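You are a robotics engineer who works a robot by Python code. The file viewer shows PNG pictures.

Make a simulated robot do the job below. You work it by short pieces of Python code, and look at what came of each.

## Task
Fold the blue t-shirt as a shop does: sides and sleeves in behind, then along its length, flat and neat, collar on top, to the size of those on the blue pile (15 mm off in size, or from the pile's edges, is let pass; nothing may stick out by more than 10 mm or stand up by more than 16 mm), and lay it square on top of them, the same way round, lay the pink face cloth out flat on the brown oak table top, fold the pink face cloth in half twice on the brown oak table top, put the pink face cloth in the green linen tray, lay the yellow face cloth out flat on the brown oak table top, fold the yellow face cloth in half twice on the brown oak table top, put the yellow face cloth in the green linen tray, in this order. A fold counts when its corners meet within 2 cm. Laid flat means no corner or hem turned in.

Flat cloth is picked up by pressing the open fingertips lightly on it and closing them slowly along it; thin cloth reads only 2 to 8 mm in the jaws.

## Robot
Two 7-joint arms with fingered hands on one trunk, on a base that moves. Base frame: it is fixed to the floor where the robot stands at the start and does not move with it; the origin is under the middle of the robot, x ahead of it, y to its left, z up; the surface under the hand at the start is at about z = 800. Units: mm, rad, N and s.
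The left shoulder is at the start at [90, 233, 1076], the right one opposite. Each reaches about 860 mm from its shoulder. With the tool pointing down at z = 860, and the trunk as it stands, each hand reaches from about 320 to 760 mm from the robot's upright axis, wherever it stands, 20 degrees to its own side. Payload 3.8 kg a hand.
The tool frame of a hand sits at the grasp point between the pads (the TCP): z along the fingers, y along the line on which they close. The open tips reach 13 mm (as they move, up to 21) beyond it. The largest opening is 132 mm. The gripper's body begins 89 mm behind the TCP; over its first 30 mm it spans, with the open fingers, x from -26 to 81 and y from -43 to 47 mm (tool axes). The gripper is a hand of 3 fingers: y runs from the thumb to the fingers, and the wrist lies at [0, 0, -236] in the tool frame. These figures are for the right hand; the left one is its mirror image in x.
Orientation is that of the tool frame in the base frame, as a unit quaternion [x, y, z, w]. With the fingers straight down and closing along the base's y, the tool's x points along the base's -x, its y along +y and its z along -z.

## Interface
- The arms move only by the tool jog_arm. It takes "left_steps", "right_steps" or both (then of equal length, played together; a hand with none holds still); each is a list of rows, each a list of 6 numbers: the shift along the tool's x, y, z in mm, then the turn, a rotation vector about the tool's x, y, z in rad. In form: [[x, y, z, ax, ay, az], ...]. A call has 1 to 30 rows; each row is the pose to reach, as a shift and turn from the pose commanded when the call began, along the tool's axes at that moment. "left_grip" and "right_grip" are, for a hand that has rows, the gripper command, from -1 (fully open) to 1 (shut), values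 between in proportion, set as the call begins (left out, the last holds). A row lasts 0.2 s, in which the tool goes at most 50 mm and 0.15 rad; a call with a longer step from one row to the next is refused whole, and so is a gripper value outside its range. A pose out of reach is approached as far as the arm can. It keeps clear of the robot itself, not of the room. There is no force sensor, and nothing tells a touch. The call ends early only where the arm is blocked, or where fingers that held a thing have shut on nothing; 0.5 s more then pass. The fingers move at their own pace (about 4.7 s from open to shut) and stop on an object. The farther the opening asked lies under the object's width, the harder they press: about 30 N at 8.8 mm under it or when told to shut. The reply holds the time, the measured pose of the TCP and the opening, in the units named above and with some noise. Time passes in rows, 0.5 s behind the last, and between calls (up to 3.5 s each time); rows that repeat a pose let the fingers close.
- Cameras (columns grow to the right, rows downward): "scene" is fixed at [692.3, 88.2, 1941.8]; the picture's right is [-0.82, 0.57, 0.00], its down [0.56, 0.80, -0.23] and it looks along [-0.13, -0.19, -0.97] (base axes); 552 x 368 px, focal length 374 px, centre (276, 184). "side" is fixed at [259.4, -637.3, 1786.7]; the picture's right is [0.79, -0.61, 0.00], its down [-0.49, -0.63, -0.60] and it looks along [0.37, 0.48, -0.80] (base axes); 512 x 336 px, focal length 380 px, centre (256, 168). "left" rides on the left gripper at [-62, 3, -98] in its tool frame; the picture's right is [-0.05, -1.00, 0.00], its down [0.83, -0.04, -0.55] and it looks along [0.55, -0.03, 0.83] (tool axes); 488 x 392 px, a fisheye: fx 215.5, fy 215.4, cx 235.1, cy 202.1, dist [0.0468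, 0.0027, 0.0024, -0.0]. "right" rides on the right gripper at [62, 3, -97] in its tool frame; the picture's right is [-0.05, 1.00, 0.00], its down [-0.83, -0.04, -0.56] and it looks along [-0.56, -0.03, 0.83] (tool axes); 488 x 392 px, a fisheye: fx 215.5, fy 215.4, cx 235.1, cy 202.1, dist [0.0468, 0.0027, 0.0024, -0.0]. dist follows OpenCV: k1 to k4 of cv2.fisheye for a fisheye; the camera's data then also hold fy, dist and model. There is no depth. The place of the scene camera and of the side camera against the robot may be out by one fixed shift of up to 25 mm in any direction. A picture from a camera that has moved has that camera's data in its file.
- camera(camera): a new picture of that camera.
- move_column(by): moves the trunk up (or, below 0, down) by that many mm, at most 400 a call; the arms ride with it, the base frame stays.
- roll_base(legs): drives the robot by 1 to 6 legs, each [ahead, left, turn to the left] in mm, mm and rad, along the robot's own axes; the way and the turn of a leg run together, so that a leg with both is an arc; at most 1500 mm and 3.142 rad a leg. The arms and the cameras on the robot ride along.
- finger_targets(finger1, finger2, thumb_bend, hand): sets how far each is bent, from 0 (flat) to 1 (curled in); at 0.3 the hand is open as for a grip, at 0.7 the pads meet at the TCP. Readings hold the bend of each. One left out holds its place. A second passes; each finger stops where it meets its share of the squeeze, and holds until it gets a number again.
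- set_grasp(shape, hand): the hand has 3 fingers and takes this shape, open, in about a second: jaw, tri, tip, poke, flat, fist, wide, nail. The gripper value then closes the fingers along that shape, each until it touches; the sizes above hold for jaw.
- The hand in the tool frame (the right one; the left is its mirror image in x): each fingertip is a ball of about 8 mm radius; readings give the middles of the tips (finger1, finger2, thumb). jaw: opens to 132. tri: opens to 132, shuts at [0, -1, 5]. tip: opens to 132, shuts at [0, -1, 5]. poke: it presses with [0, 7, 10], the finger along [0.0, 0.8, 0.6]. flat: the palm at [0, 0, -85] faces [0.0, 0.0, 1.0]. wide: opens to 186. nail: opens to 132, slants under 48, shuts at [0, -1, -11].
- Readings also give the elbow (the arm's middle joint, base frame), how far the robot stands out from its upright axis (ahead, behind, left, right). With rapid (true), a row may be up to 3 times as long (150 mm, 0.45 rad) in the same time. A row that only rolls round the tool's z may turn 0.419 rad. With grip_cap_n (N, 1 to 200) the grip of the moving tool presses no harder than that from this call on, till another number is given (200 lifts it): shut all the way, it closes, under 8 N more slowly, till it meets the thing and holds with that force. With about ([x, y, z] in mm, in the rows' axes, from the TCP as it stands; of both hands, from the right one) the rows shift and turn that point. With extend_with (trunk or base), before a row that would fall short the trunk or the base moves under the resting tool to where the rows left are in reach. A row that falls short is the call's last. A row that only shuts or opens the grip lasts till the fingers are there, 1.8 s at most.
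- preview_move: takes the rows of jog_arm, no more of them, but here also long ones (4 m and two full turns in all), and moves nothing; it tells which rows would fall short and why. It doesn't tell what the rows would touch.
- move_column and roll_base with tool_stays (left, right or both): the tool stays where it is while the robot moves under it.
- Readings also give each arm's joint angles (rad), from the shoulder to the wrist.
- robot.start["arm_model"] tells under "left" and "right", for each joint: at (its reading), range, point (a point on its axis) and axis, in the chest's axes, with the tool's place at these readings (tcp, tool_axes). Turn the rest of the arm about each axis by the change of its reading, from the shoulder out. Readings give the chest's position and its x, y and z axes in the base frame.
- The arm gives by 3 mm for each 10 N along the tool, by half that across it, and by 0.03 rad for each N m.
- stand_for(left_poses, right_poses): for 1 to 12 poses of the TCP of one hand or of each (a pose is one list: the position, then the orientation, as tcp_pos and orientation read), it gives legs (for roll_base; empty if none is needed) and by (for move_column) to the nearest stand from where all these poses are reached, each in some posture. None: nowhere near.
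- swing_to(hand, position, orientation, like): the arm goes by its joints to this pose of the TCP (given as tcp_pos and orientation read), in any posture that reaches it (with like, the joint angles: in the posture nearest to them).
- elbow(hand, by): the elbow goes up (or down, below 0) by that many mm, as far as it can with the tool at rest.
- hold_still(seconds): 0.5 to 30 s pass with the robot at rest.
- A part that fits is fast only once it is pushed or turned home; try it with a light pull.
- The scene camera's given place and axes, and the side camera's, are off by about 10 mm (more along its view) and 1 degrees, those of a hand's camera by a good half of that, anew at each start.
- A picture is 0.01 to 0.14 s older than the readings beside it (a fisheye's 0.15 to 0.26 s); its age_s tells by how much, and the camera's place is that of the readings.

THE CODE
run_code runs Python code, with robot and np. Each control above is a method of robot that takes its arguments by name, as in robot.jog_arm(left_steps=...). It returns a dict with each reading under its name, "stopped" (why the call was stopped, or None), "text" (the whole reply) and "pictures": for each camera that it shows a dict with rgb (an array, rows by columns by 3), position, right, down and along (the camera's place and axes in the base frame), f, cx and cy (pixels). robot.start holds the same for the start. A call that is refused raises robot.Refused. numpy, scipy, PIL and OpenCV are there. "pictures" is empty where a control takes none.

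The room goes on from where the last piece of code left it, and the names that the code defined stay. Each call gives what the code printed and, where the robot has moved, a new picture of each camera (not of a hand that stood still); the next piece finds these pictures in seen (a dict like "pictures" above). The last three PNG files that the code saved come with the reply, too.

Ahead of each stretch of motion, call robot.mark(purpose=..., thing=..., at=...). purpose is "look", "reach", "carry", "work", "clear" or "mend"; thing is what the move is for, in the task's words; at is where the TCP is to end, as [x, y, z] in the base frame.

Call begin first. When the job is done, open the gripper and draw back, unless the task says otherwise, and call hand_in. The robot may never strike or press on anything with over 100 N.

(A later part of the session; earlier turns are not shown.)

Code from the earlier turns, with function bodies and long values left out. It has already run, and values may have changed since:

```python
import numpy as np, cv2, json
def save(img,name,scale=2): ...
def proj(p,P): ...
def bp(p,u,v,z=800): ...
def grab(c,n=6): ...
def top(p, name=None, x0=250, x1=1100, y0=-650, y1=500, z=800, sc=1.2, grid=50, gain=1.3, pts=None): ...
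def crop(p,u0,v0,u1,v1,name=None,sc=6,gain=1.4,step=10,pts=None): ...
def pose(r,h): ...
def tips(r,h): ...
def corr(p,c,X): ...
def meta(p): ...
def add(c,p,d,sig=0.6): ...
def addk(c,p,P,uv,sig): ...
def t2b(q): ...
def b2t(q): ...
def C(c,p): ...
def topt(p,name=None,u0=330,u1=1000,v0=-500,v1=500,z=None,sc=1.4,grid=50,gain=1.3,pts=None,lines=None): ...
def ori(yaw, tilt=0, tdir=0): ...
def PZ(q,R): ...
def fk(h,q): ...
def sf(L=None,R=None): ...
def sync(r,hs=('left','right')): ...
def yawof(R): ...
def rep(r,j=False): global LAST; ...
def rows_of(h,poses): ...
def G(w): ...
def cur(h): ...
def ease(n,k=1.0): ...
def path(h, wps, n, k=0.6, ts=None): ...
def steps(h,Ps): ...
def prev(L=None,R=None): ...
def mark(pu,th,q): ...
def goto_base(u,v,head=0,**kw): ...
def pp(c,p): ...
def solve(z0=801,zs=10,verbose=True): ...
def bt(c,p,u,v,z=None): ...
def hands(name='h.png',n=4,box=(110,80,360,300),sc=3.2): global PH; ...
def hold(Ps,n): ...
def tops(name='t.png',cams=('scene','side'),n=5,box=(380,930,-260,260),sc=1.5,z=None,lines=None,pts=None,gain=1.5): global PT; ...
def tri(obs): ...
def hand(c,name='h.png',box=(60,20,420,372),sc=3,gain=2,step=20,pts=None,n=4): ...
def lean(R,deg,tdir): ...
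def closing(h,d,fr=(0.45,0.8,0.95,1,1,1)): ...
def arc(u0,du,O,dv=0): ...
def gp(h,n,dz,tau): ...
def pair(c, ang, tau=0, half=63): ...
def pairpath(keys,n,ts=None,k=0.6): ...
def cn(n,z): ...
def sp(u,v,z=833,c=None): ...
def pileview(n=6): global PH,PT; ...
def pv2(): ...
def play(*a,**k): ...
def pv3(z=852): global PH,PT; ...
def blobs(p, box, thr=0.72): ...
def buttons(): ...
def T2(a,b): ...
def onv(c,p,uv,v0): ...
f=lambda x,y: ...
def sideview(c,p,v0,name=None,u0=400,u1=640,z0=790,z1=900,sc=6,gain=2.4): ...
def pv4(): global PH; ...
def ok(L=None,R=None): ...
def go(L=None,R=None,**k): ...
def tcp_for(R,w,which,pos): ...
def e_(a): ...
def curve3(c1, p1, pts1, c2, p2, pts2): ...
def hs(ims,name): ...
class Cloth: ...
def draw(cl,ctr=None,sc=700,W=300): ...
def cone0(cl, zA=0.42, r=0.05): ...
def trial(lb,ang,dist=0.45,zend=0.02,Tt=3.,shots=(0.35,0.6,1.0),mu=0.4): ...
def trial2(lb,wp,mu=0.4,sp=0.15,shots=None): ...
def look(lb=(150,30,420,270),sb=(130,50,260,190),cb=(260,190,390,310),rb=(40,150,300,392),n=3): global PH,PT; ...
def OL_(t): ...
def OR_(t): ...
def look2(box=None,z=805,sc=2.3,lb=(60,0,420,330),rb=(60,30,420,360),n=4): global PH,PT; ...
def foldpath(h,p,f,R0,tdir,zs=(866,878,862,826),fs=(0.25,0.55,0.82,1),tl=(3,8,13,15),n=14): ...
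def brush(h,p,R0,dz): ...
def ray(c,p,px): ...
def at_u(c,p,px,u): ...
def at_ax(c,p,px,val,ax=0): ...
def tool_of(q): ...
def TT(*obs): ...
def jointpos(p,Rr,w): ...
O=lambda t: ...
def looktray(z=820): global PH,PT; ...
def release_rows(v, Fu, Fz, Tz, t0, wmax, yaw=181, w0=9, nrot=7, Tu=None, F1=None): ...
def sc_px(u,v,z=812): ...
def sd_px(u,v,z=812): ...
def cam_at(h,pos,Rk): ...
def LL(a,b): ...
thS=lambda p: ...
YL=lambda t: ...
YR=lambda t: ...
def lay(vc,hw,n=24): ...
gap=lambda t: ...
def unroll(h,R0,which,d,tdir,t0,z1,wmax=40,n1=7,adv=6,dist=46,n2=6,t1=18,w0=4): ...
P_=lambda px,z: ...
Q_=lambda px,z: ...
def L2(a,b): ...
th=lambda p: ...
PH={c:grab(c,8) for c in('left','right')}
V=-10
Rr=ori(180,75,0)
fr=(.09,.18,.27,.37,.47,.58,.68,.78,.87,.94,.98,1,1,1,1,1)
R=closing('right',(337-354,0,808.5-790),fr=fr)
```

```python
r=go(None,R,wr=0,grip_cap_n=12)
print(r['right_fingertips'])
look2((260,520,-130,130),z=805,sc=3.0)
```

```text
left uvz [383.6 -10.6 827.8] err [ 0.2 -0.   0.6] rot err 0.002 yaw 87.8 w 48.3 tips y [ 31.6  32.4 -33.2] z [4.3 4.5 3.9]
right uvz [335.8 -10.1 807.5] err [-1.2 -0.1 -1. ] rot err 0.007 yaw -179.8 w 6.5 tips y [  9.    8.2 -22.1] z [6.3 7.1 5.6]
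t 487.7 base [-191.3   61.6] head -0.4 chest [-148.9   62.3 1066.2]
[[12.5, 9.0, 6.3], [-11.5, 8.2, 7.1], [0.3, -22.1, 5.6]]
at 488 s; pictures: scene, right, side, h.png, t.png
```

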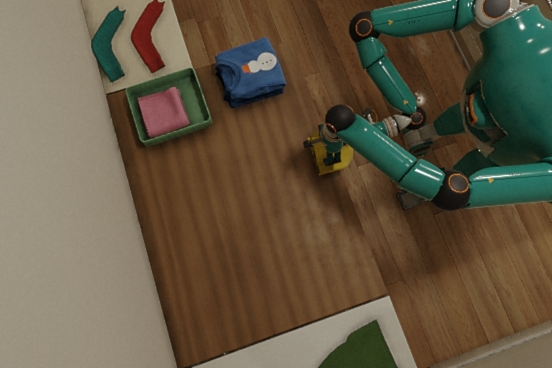

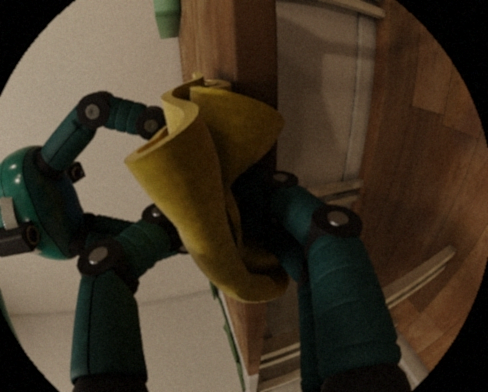

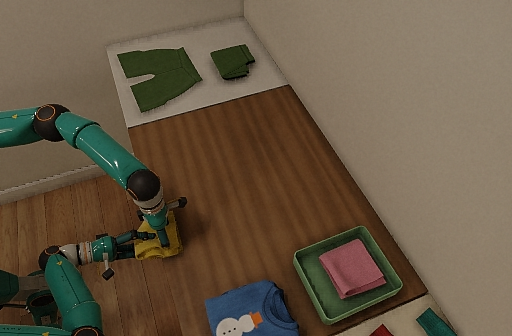

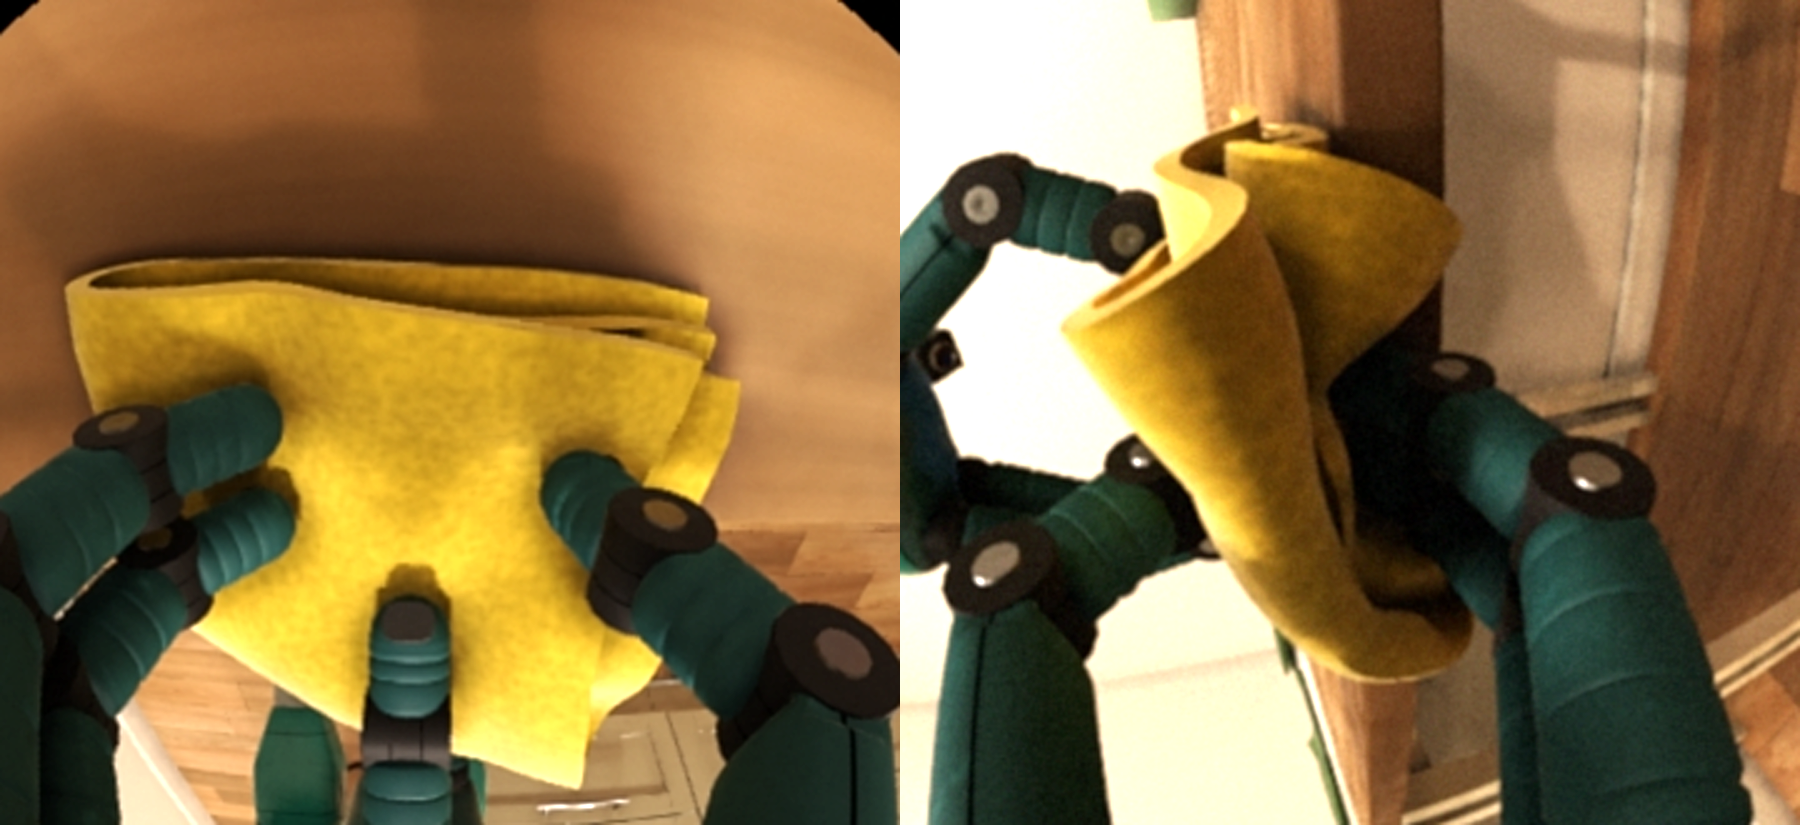

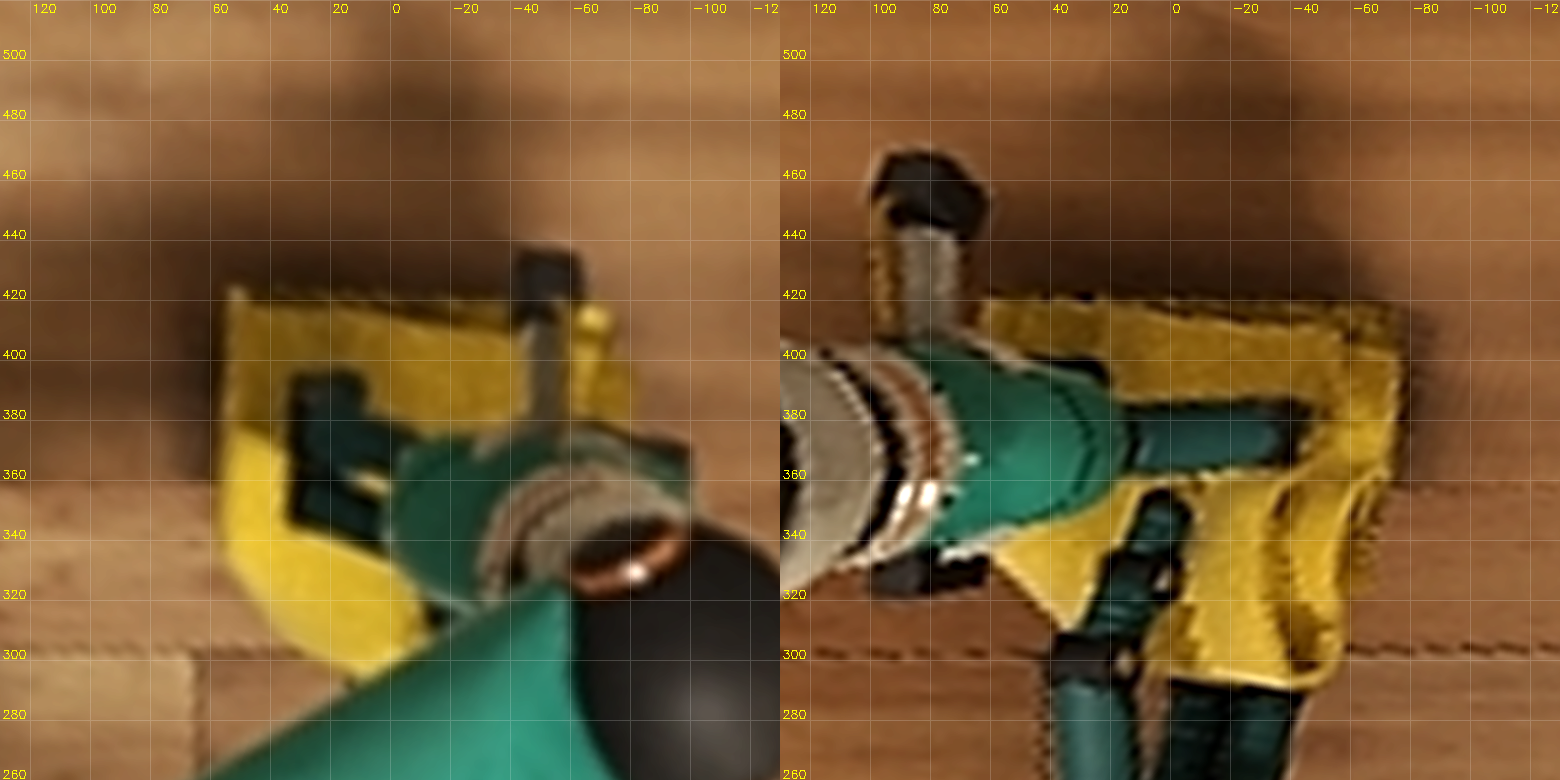

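```python
L=path('left',[((385,-8,858),None),((388,70,892),None),((370,215,930),ori(95))],13,k=.5)
p0=cur('right')
R=[p0]*6+path('right',[((339,V,840),None),((385,-50,955),ori(180,68,0))],11,k=.6)
L=hold(L,len(R)-len(L))
print(ok(L,R))
mark('carry','yellow face cloth',(385,-50,955))
r=go(L,R)
print(r['right_fingertips'])
PH={c:grab(c,4) for c in('left','right')}; PT={c:grab(c,6) for c in('scene','side')}
hs([crop(PH['right'],60,0,420,392,None,sc=2.3,gain=2,step=20),crop(PH['left'],200,100,488,392,None,sc=3,gain=1.7,step=20)],'h.png')
hs([crop(PT['scene'],270,70,380,170,None,sc=8,gain=1.5,step=10),crop(PT['side'],90,180,200,280,None,sc=8,gain=1.7,step=10)],'t.png')
```

```text
True
left uvz [370.3 214.2 930. ] err [ 0.3 -0.8  0. ] rot err 0.003 yaw 94.9 w 47.3 tips y [ 32.6  32.4 -33.2] z [4.2 4.5 3.9]
right uvz [384.5 -50.6 954.8] err [-0.5 -0.6 -0.2] rot err 0.007 yaw 179.4 w 7.0 tips y [  6.7   7.8 -20. ] z [5.5 5.8 4.5]
t 491.9 base [-191.3   61.6] head -0.4 chest [-149.1   62.3 1067.7]
[[12.4, 6.7, 5.5], [-11.2, 7.8, 5.8], [-0.7, -20.0, 4.5]]
at 493 s; pictures: scene, right, left, side, h.png, t.png
```

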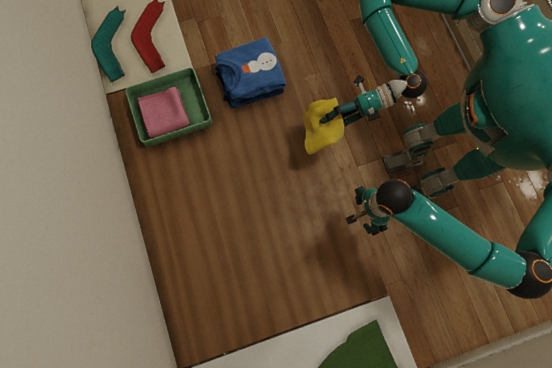

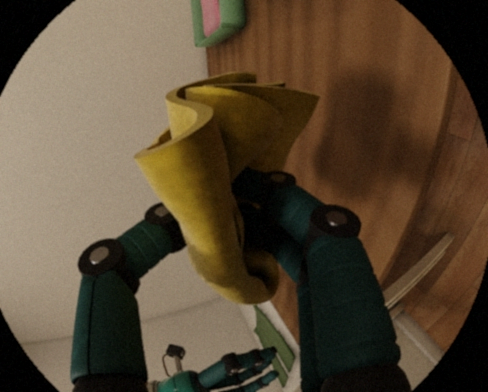

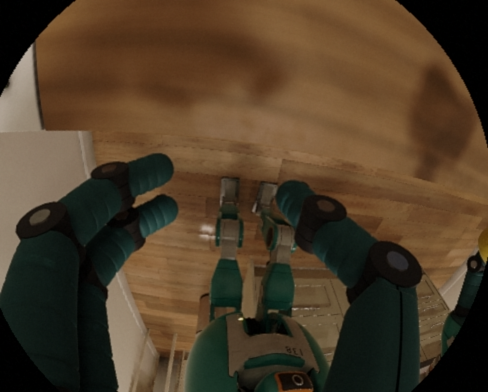

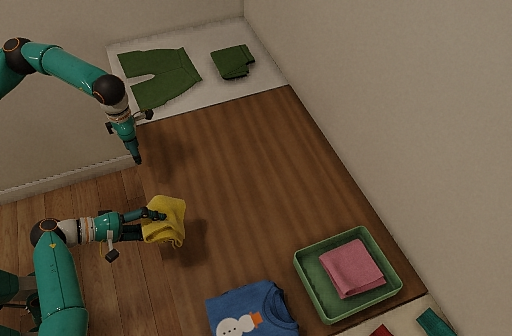

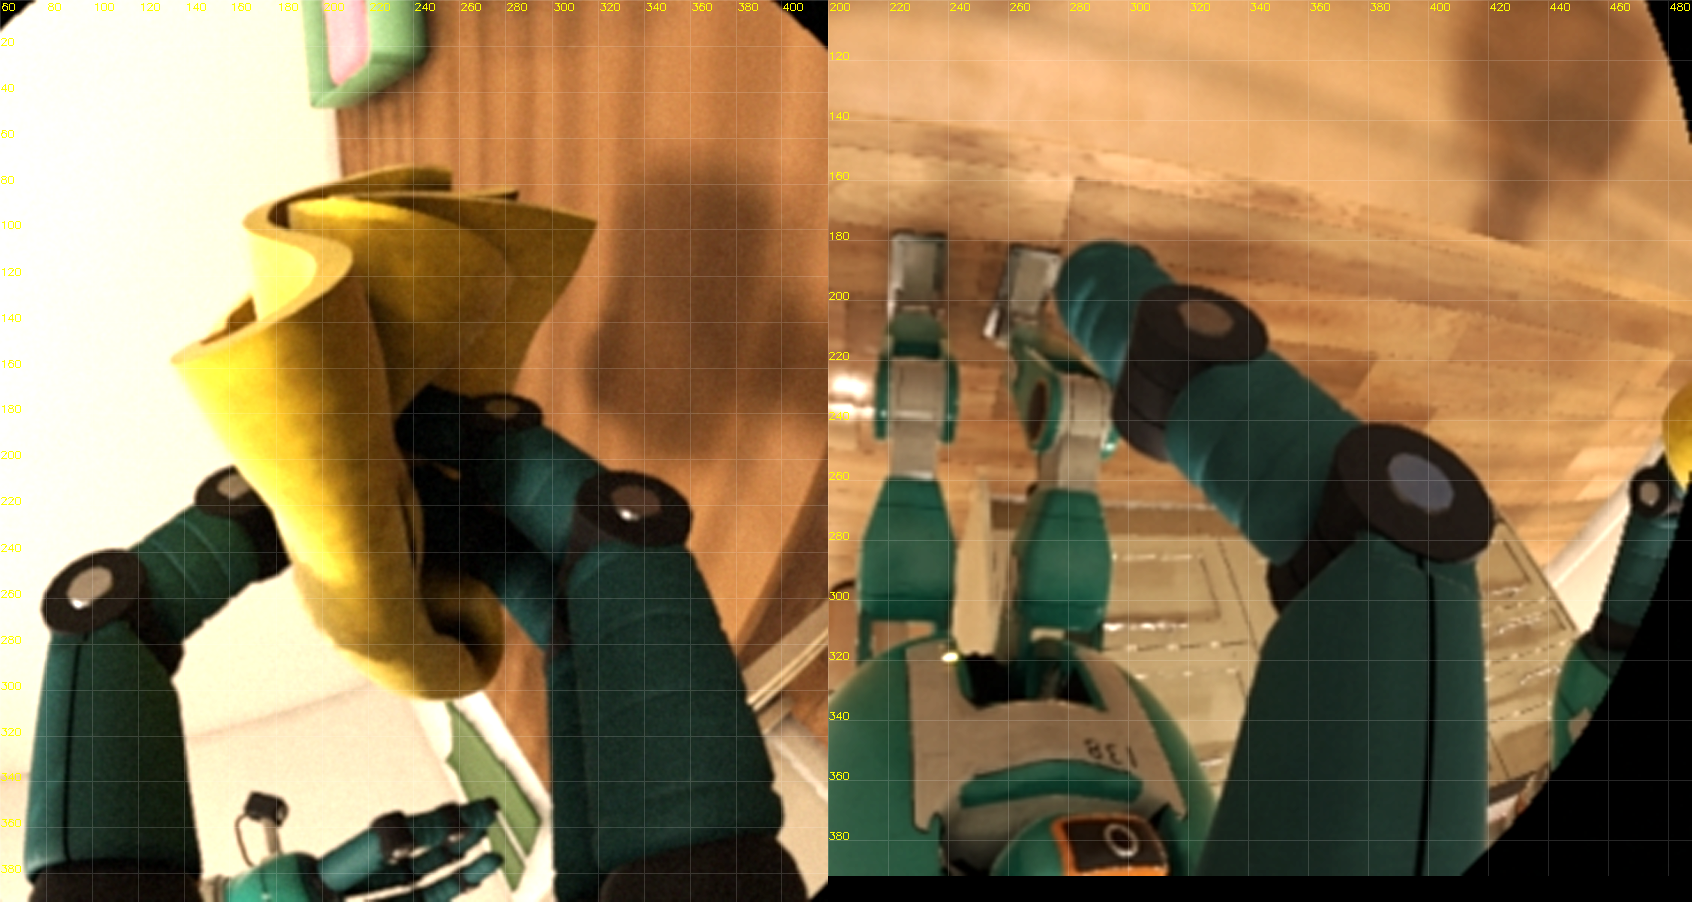

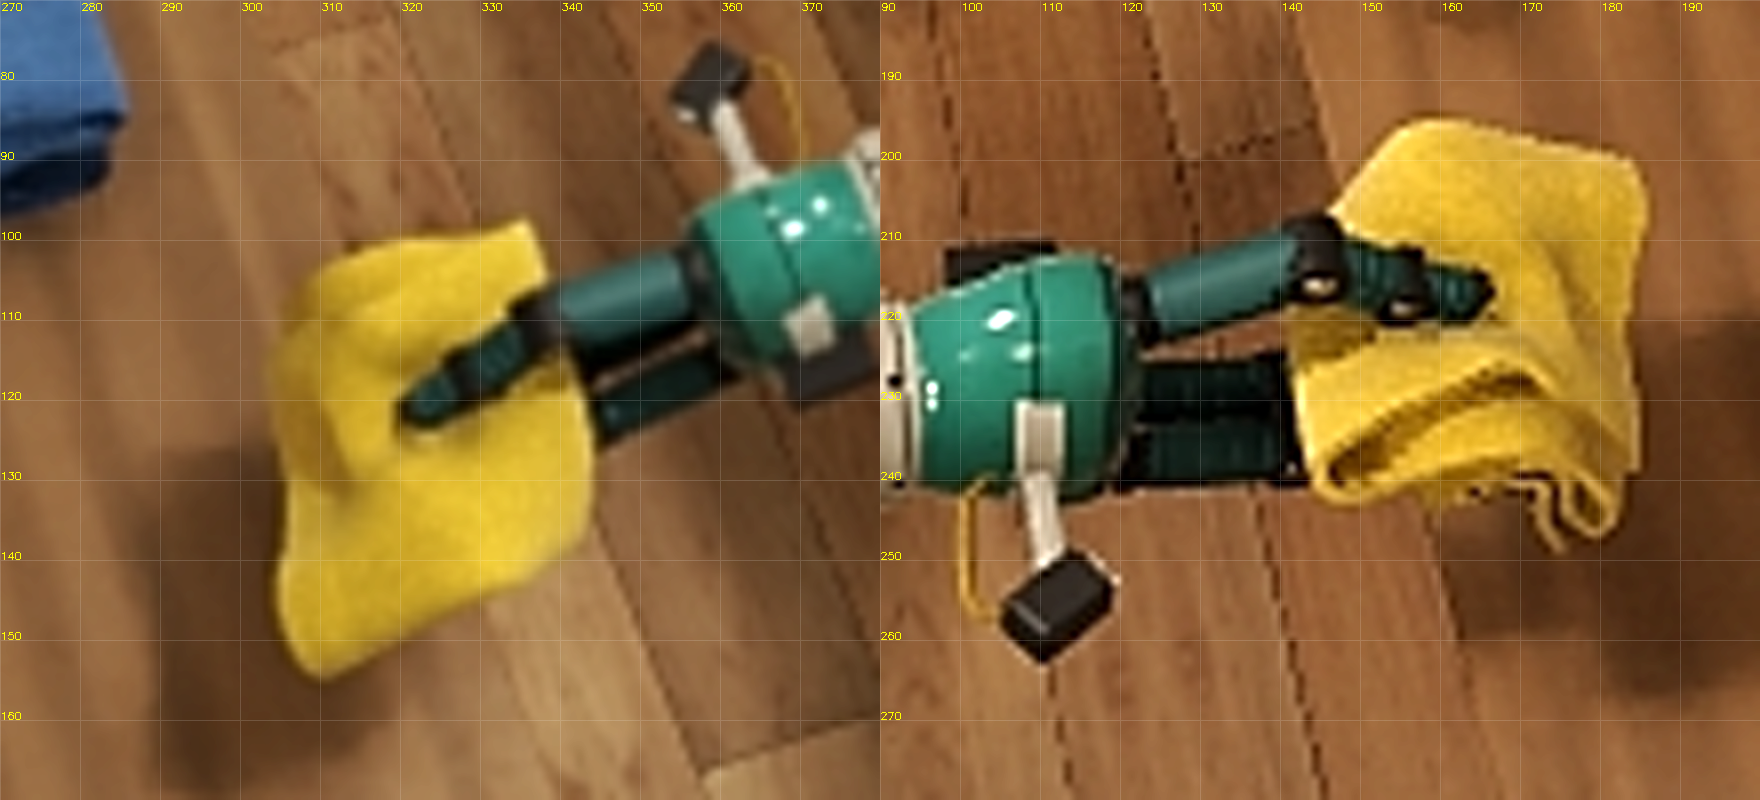

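```python
T0=b2t(np.array(r['right_tcp_pos']))
for n,a,b in(('C',(319,97),(174.5,249)),('D',(285,84),(178.5,246.5)),('A',(256,76),(180.5,244)),('uptube',(135,157),(143,234)),('lowtube',(283,110),(159,243))):
    print(n,(TT(('right',a),('side',b))-T0).round(0))
print('spine far',(TT(('scene',(306,150)),('side',(185,204)))-T0).round(0))
hs([topt(C(c,PT[c]),None,660,950,-430,-160,z=822,sc=3.0,grid=20,gain=1.35) for c in('scene','side')],'t.png')
hs([crop(PT['scene'],115,60,225,155,None,sc=8,gain=1.7,step=10),crop(PT['side'],285,220,410,330,None,sc=7,gain=1.7,step=10)],'h.png')
```

```text
C [ 16. -49. -70.]
D [ 27. -56. -52.]
A [ 34. -60. -35.]
uptube [-36. -44.  37.]
lowtube [-13. -46. -22.]
spine far [ 74.  47. -32.]
at 493 s; pictures: t.png, h.png
```

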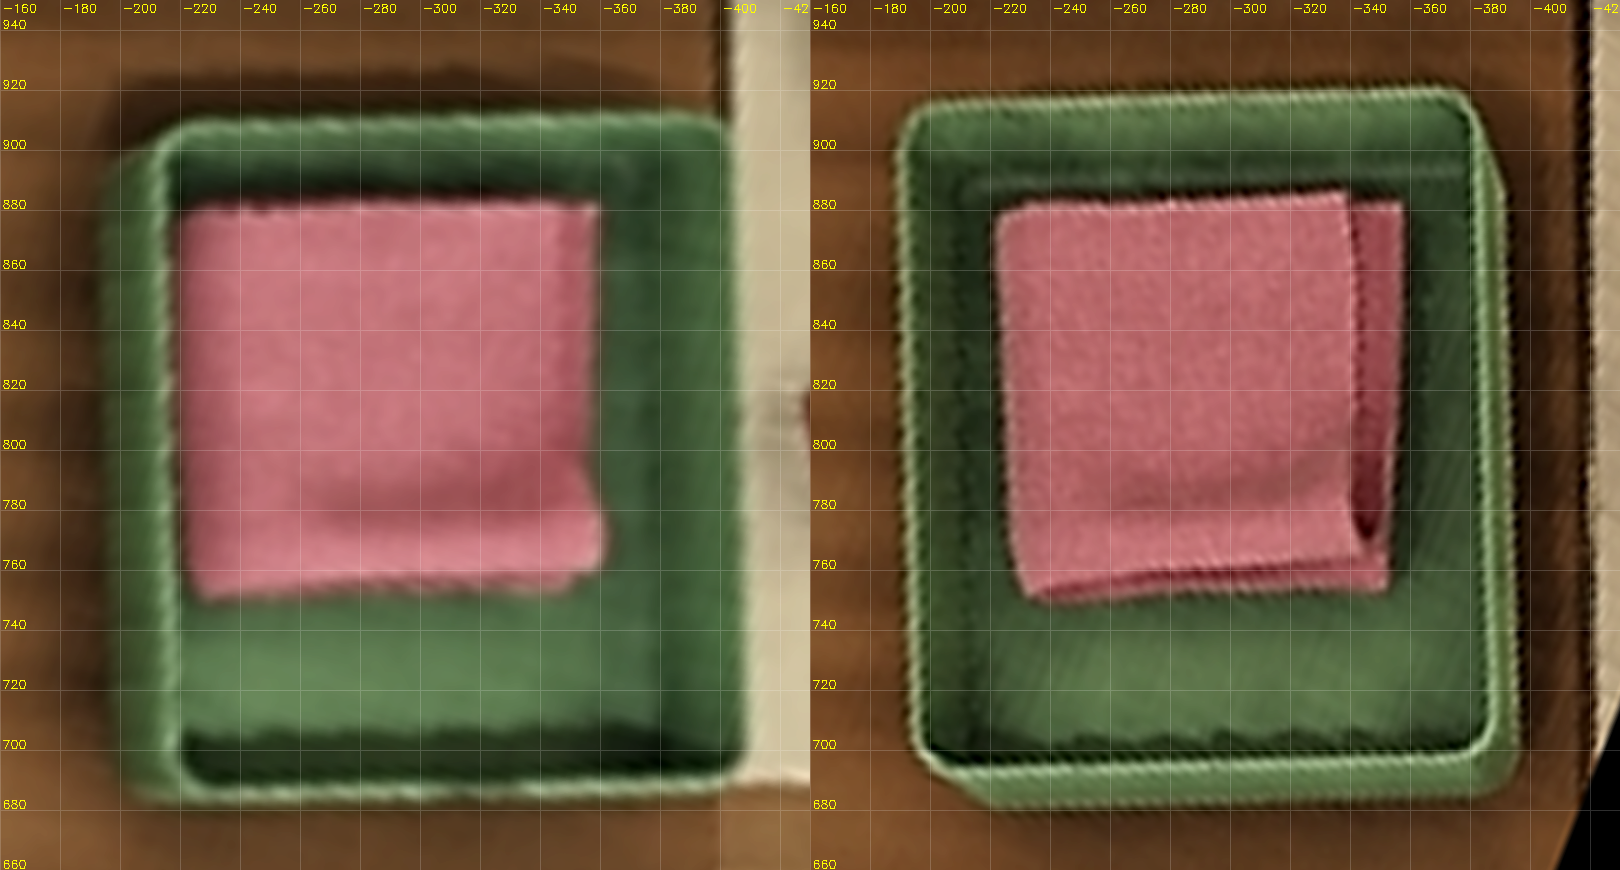

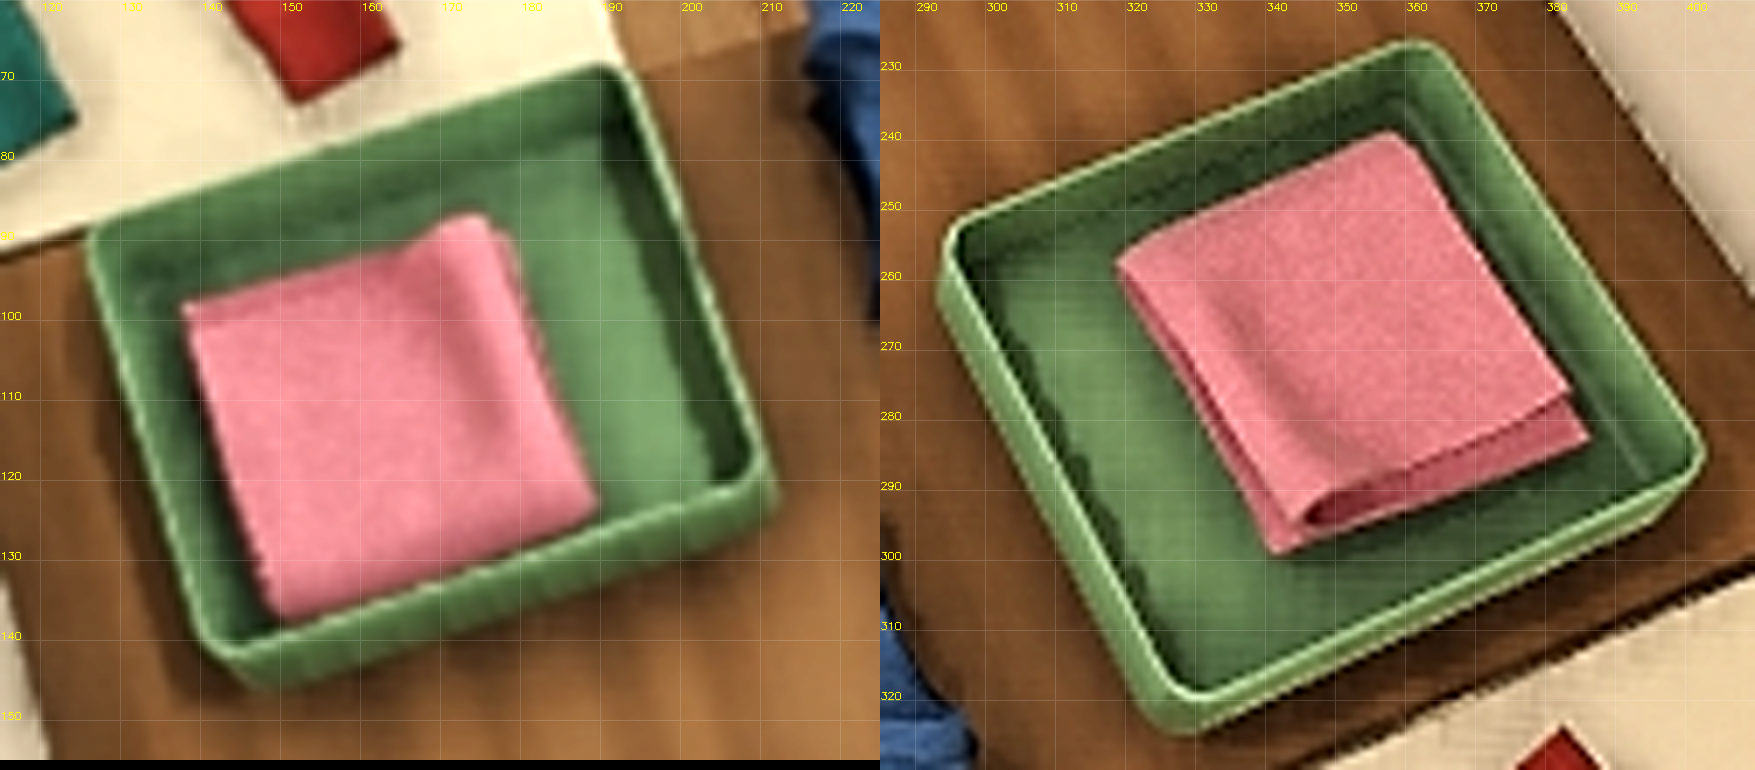

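```python
mark('carry','yellow face cloth',(784,-291,855))
r=goto_base(145,62)
V=-291
O=lambda t:ori(181,t,1)
R=path('right',[((790,-200,950),ori(181,72,1)),((846,V,912),O(77))],12,k=.6)
R2=path(R[-1],[((846,V,887),O(77)),((828,V,880),O(73)),((806,V,877),O(66)),((776,V,875),O(56)),((778,V,864),O(52)),((784,V,855),O(49))],12)
R3=release_rows(V,783,845,843,49,86,Tu=820,F1=846)
print(ok(None,R+R2+R3))
```

```text
left uvz [703.4 213.2 929.8] err [0. 0. 0.] rot err 0.000 yaw 94.8 w 47.3 tips y [ 32.6  32.4 -33.2] z [4.2 4.5 3.9]
   q [2.15, 1.06, -1.42, 1.54, -1.33, 1.59, -0.52] elbow [ 510.7  441.9 1155.1]
right uvz [716.7 -52.1 954.4] err [0. 0. 0.] rot err 0.000 yaw 179.9 w 7.0 tips y [  6.7   7.8 -20. ] z [5.5 5.8 4.5]
   q [1.82, 1.06, -1.32, 2.34, 0.33, -1.65, -1.45] elbow [ 500.7 -349.3 1070.9]
t 495.1 base [137.8  62.1] head -0.4 chest [ 184.1   61.4 1067.5]
step right (np.float64(35.91551910277661), 0.15444979989425744)
True
at 495 s; pictures: scene, right, left, side
```

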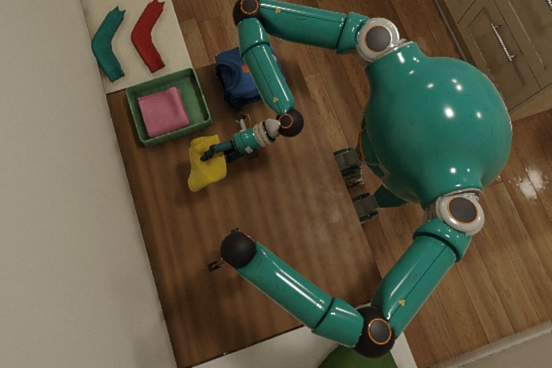

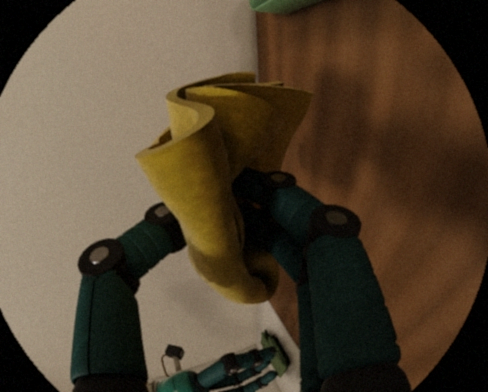

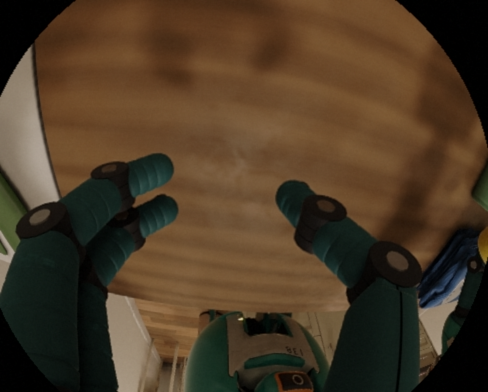

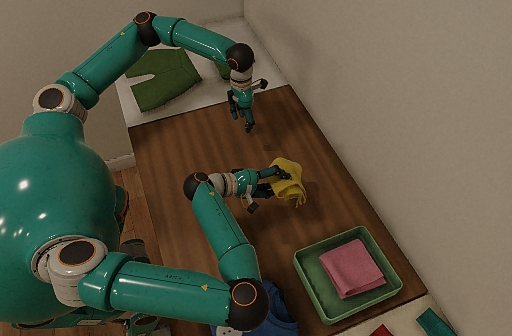

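```python
r=go(None,R)
print(r['right_joint angles'],b2t(np.array(r['right_elbow'])),r['right_fingertips'])
looktray(825)
```

```text
left uvz [703.3 213.1 930.2] err [-0.1 -0.   0.4] rot err 0.000 yaw 94.8 w 47.3 tips y [ 32.6  32.4 -33.2] z [4.2 4.5 3.9]
right uvz [ 845.7 -291.4  912.1] err [-0.3 -0.4  0.1] rot err 0.003 yaw -178.7 w 7.0 tips y [  6.7   6.6 -19.8] z [5.5 6.8 4.9]
t 498.3 base [138.2  62.1] head -0.4 chest [ 184.1   61.3 1067.4]
[1.494, 1.506, -1.309, 1.861, -0.129, -0.691, -1.276] [ 387.9 -456.2 1073.1] [[12.4, 6.7, 5.5], [-12.3, 6.6, 6.8], [0.0, -19.8, 4.9]]
at 499 s; pictures: scene, right, side, h.png, t.png
```

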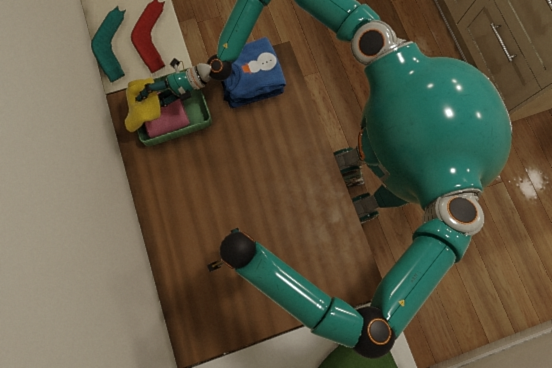

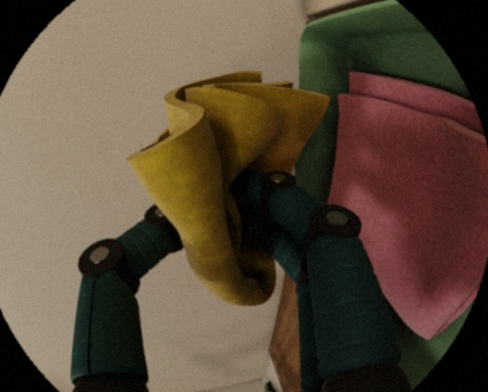

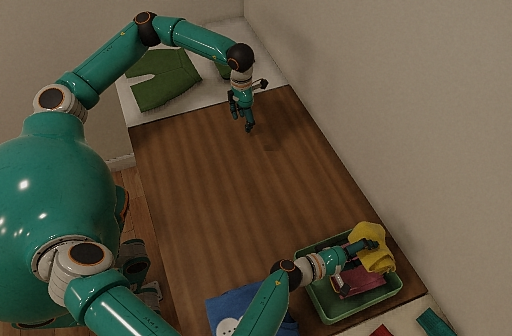

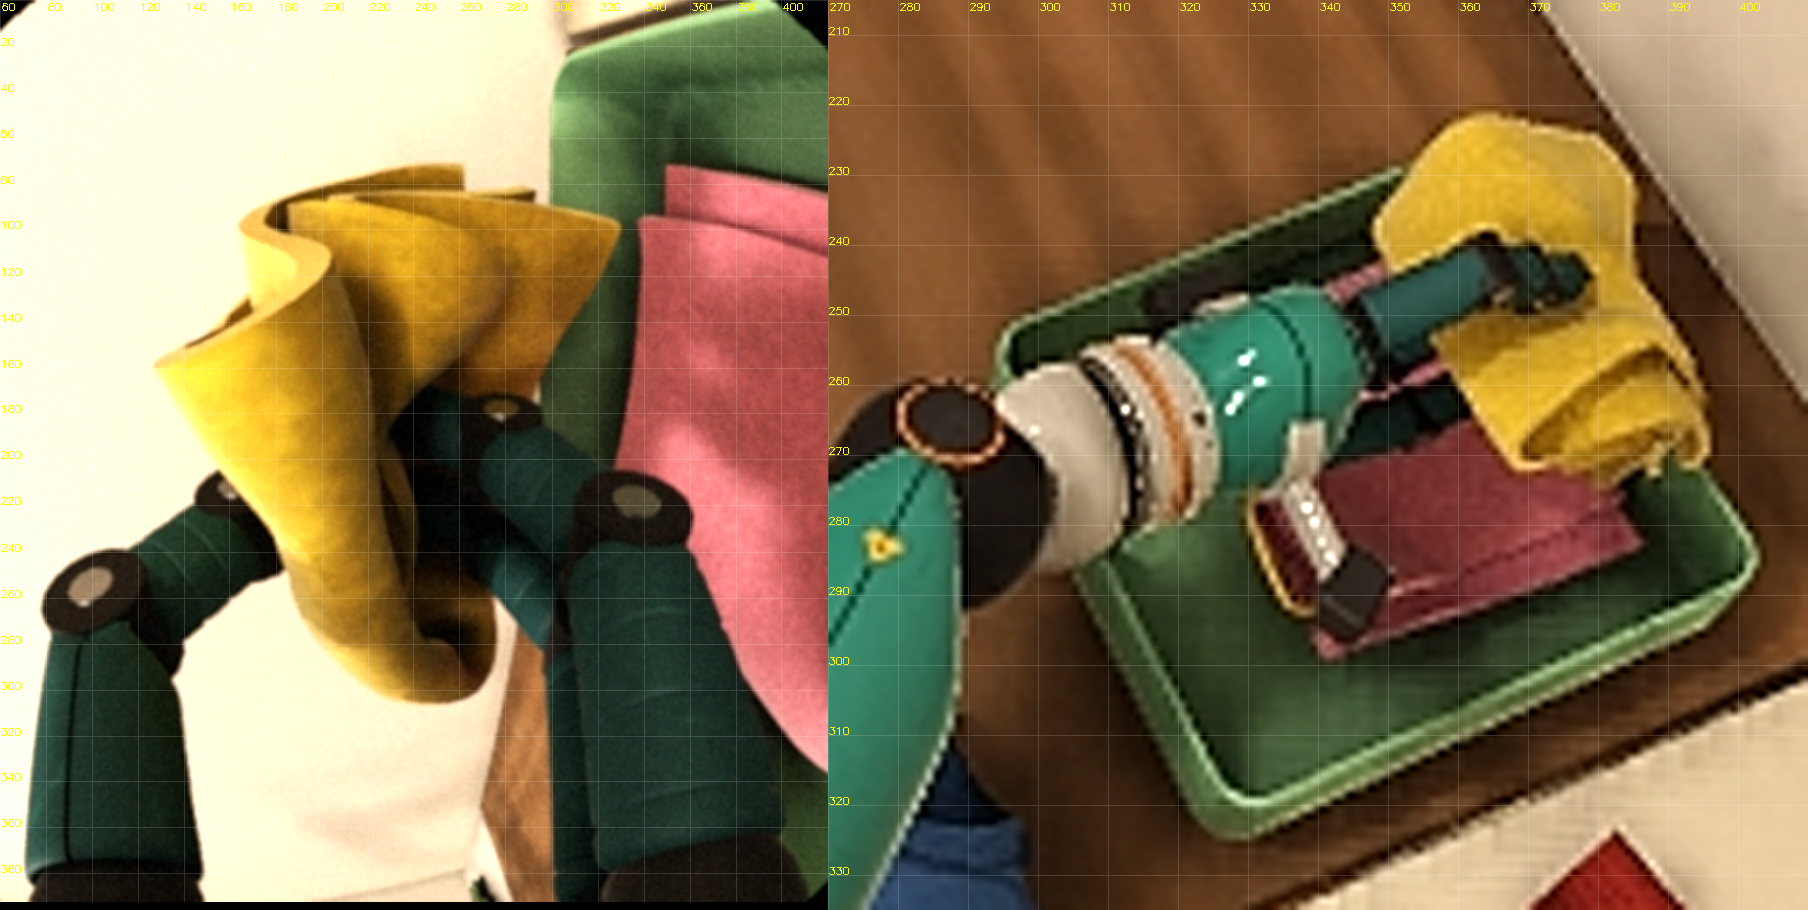

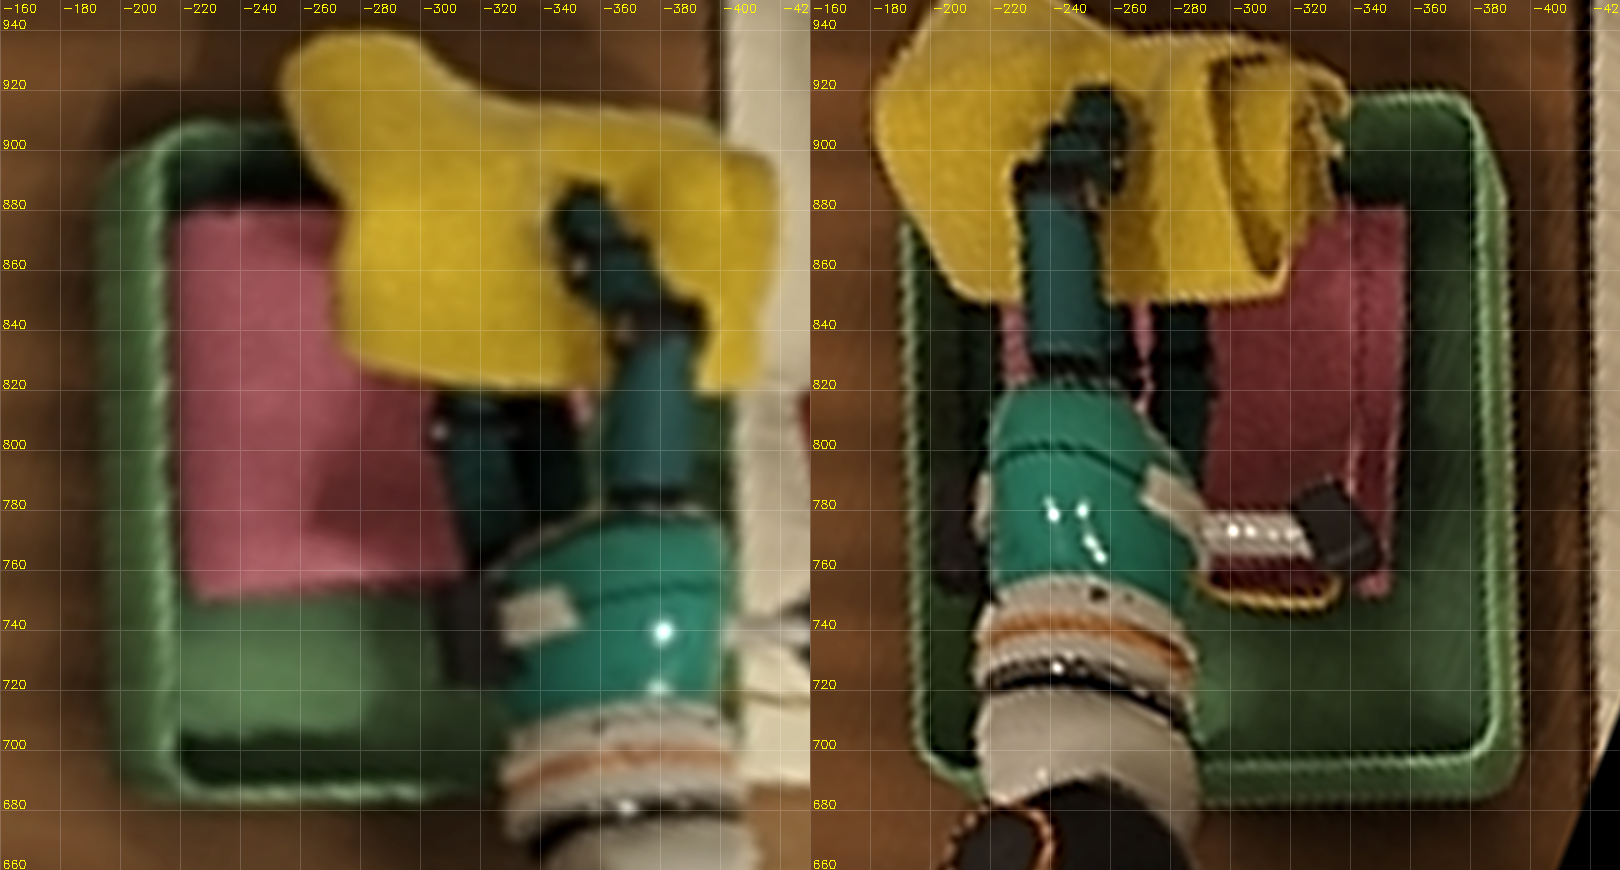

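```python
for n,a,b in(('C',(329,98),(388,273)),('D',(292,84),(392,272)),('A',(261,72),(395,271)),('lowtube',(279,115),(378,274)),('pinkB',(338,94),(381.5,277)),('pinkA',(349,72),(386,283))):
    print(n,(TT(('right',a),('side',b))).round(0))
hs([crop(PT['scene'],110,65,200,155,None,sc=9,gain=1.7,step=10),crop(PT['side'],330,205,410,295,None,sc=9,gain=1.7,step=10)],'h.png')
for z in(860,870,880,890,900):
    print(z,bt('scene',PT['scene'],127,129,z).round(0),bt('side',PT['side'],383,226,z).round(0))
```

```text
C [ 904. -335.  814.]
D [ 897. -346.  853.]
A [ 893. -353.  877.]
lowtube [ 847. -340.  885.]
pinkB [ 876. -342.  828.]
pinkA [ 884. -357.  813.]
860 [ 929. -251.  860.] [ 943. -227.  860.]
870 [ 926. -246.  870.] [ 938. -231.  870.]
880 [ 923. -241.  880.] [ 933. -234.  880.]
890 [ 921. -236.  890.] [ 927. -238.  890.]
900 [ 918. -231.  900.] [ 922. -241.  900.]
at 499 s; pictures: h.png
```

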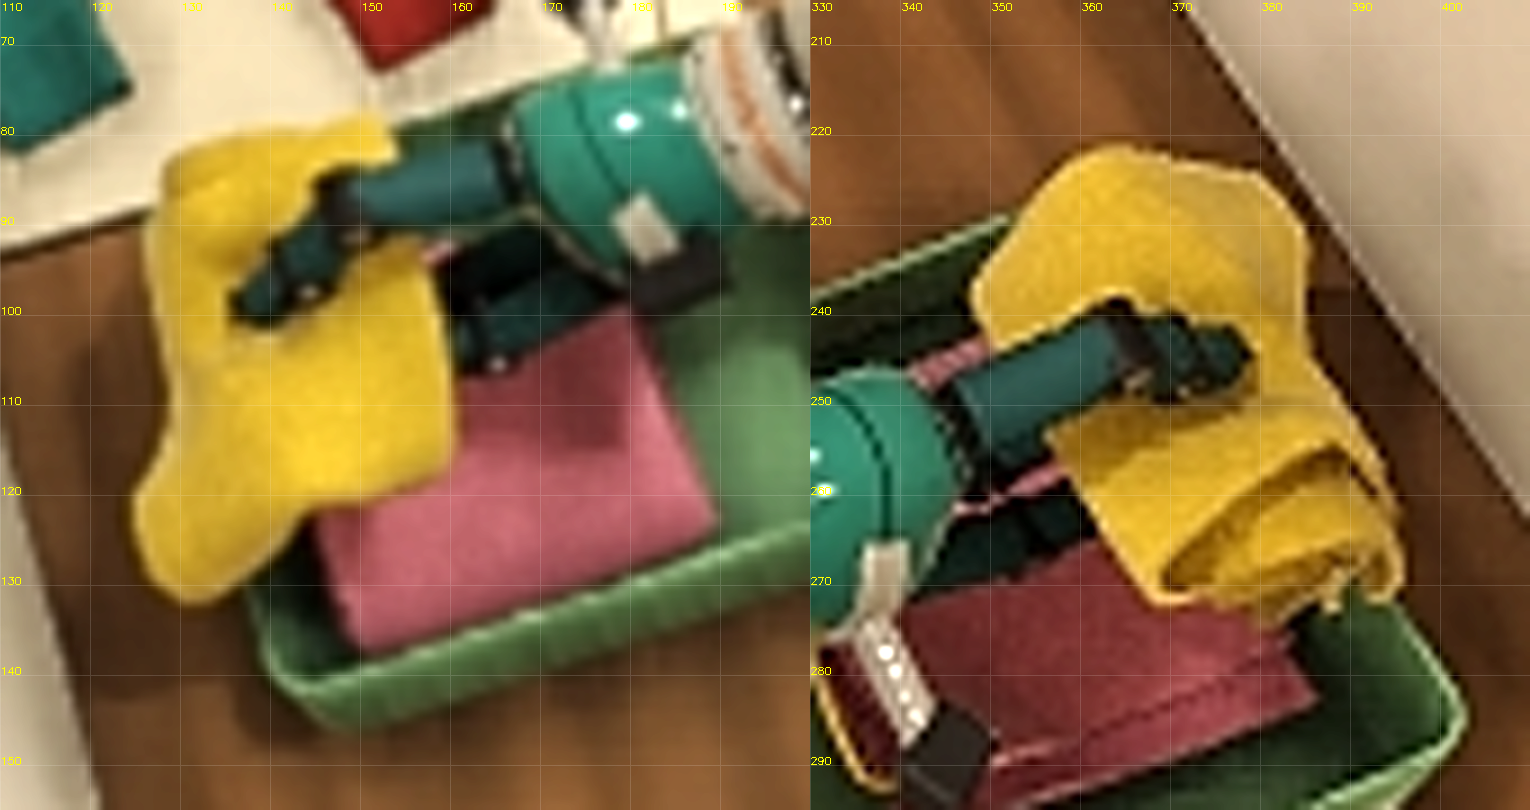

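```python
R=path('right',[((846,V,894),O(77)),((833,V,886),O(77)),((817,V,882),O(74)),((799,V,878),O(66)),((779,V,874),O(56))],12,k=.5,ts=[0,18,34,52,80,112])
r=go(None,R)
print(r['right_joint angles'],b2t(np.array(r['right_elbow'])),r['right_fingertips'])
looktray(830)
```

```text
left uvz [703.2 213.1 930.1] err [-0.2 -0.1  0.3] rot err 0.000 yaw 94.8 w 47.3 tips y [ 32.6  32.4 -33.2] z [4.2 4.5 3.9]
right uvz [ 778.7 -291.   873.9] err [-0.3  0.  -0.1] rot err 0.004 yaw -178.6 w 6.8 tips y [  8.5   8.  -18.9] z [6.7 6.8 4.3]
t 501.4 base [138.2  62.1] head -0.4 chest [ 184.    61.4 1067.4]
[1.651, 1.641, -1.433, 2.023, 0.508, -0.7, -1.71] [ 362.5 -466.3 1112.1] [[12.0, 8.5, 6.7], [-11.7, 8.0, 6.8], [0.0, -18.9, 4.3]]
at 502 s; pictures: scene, right, side, h.png, t.png
```

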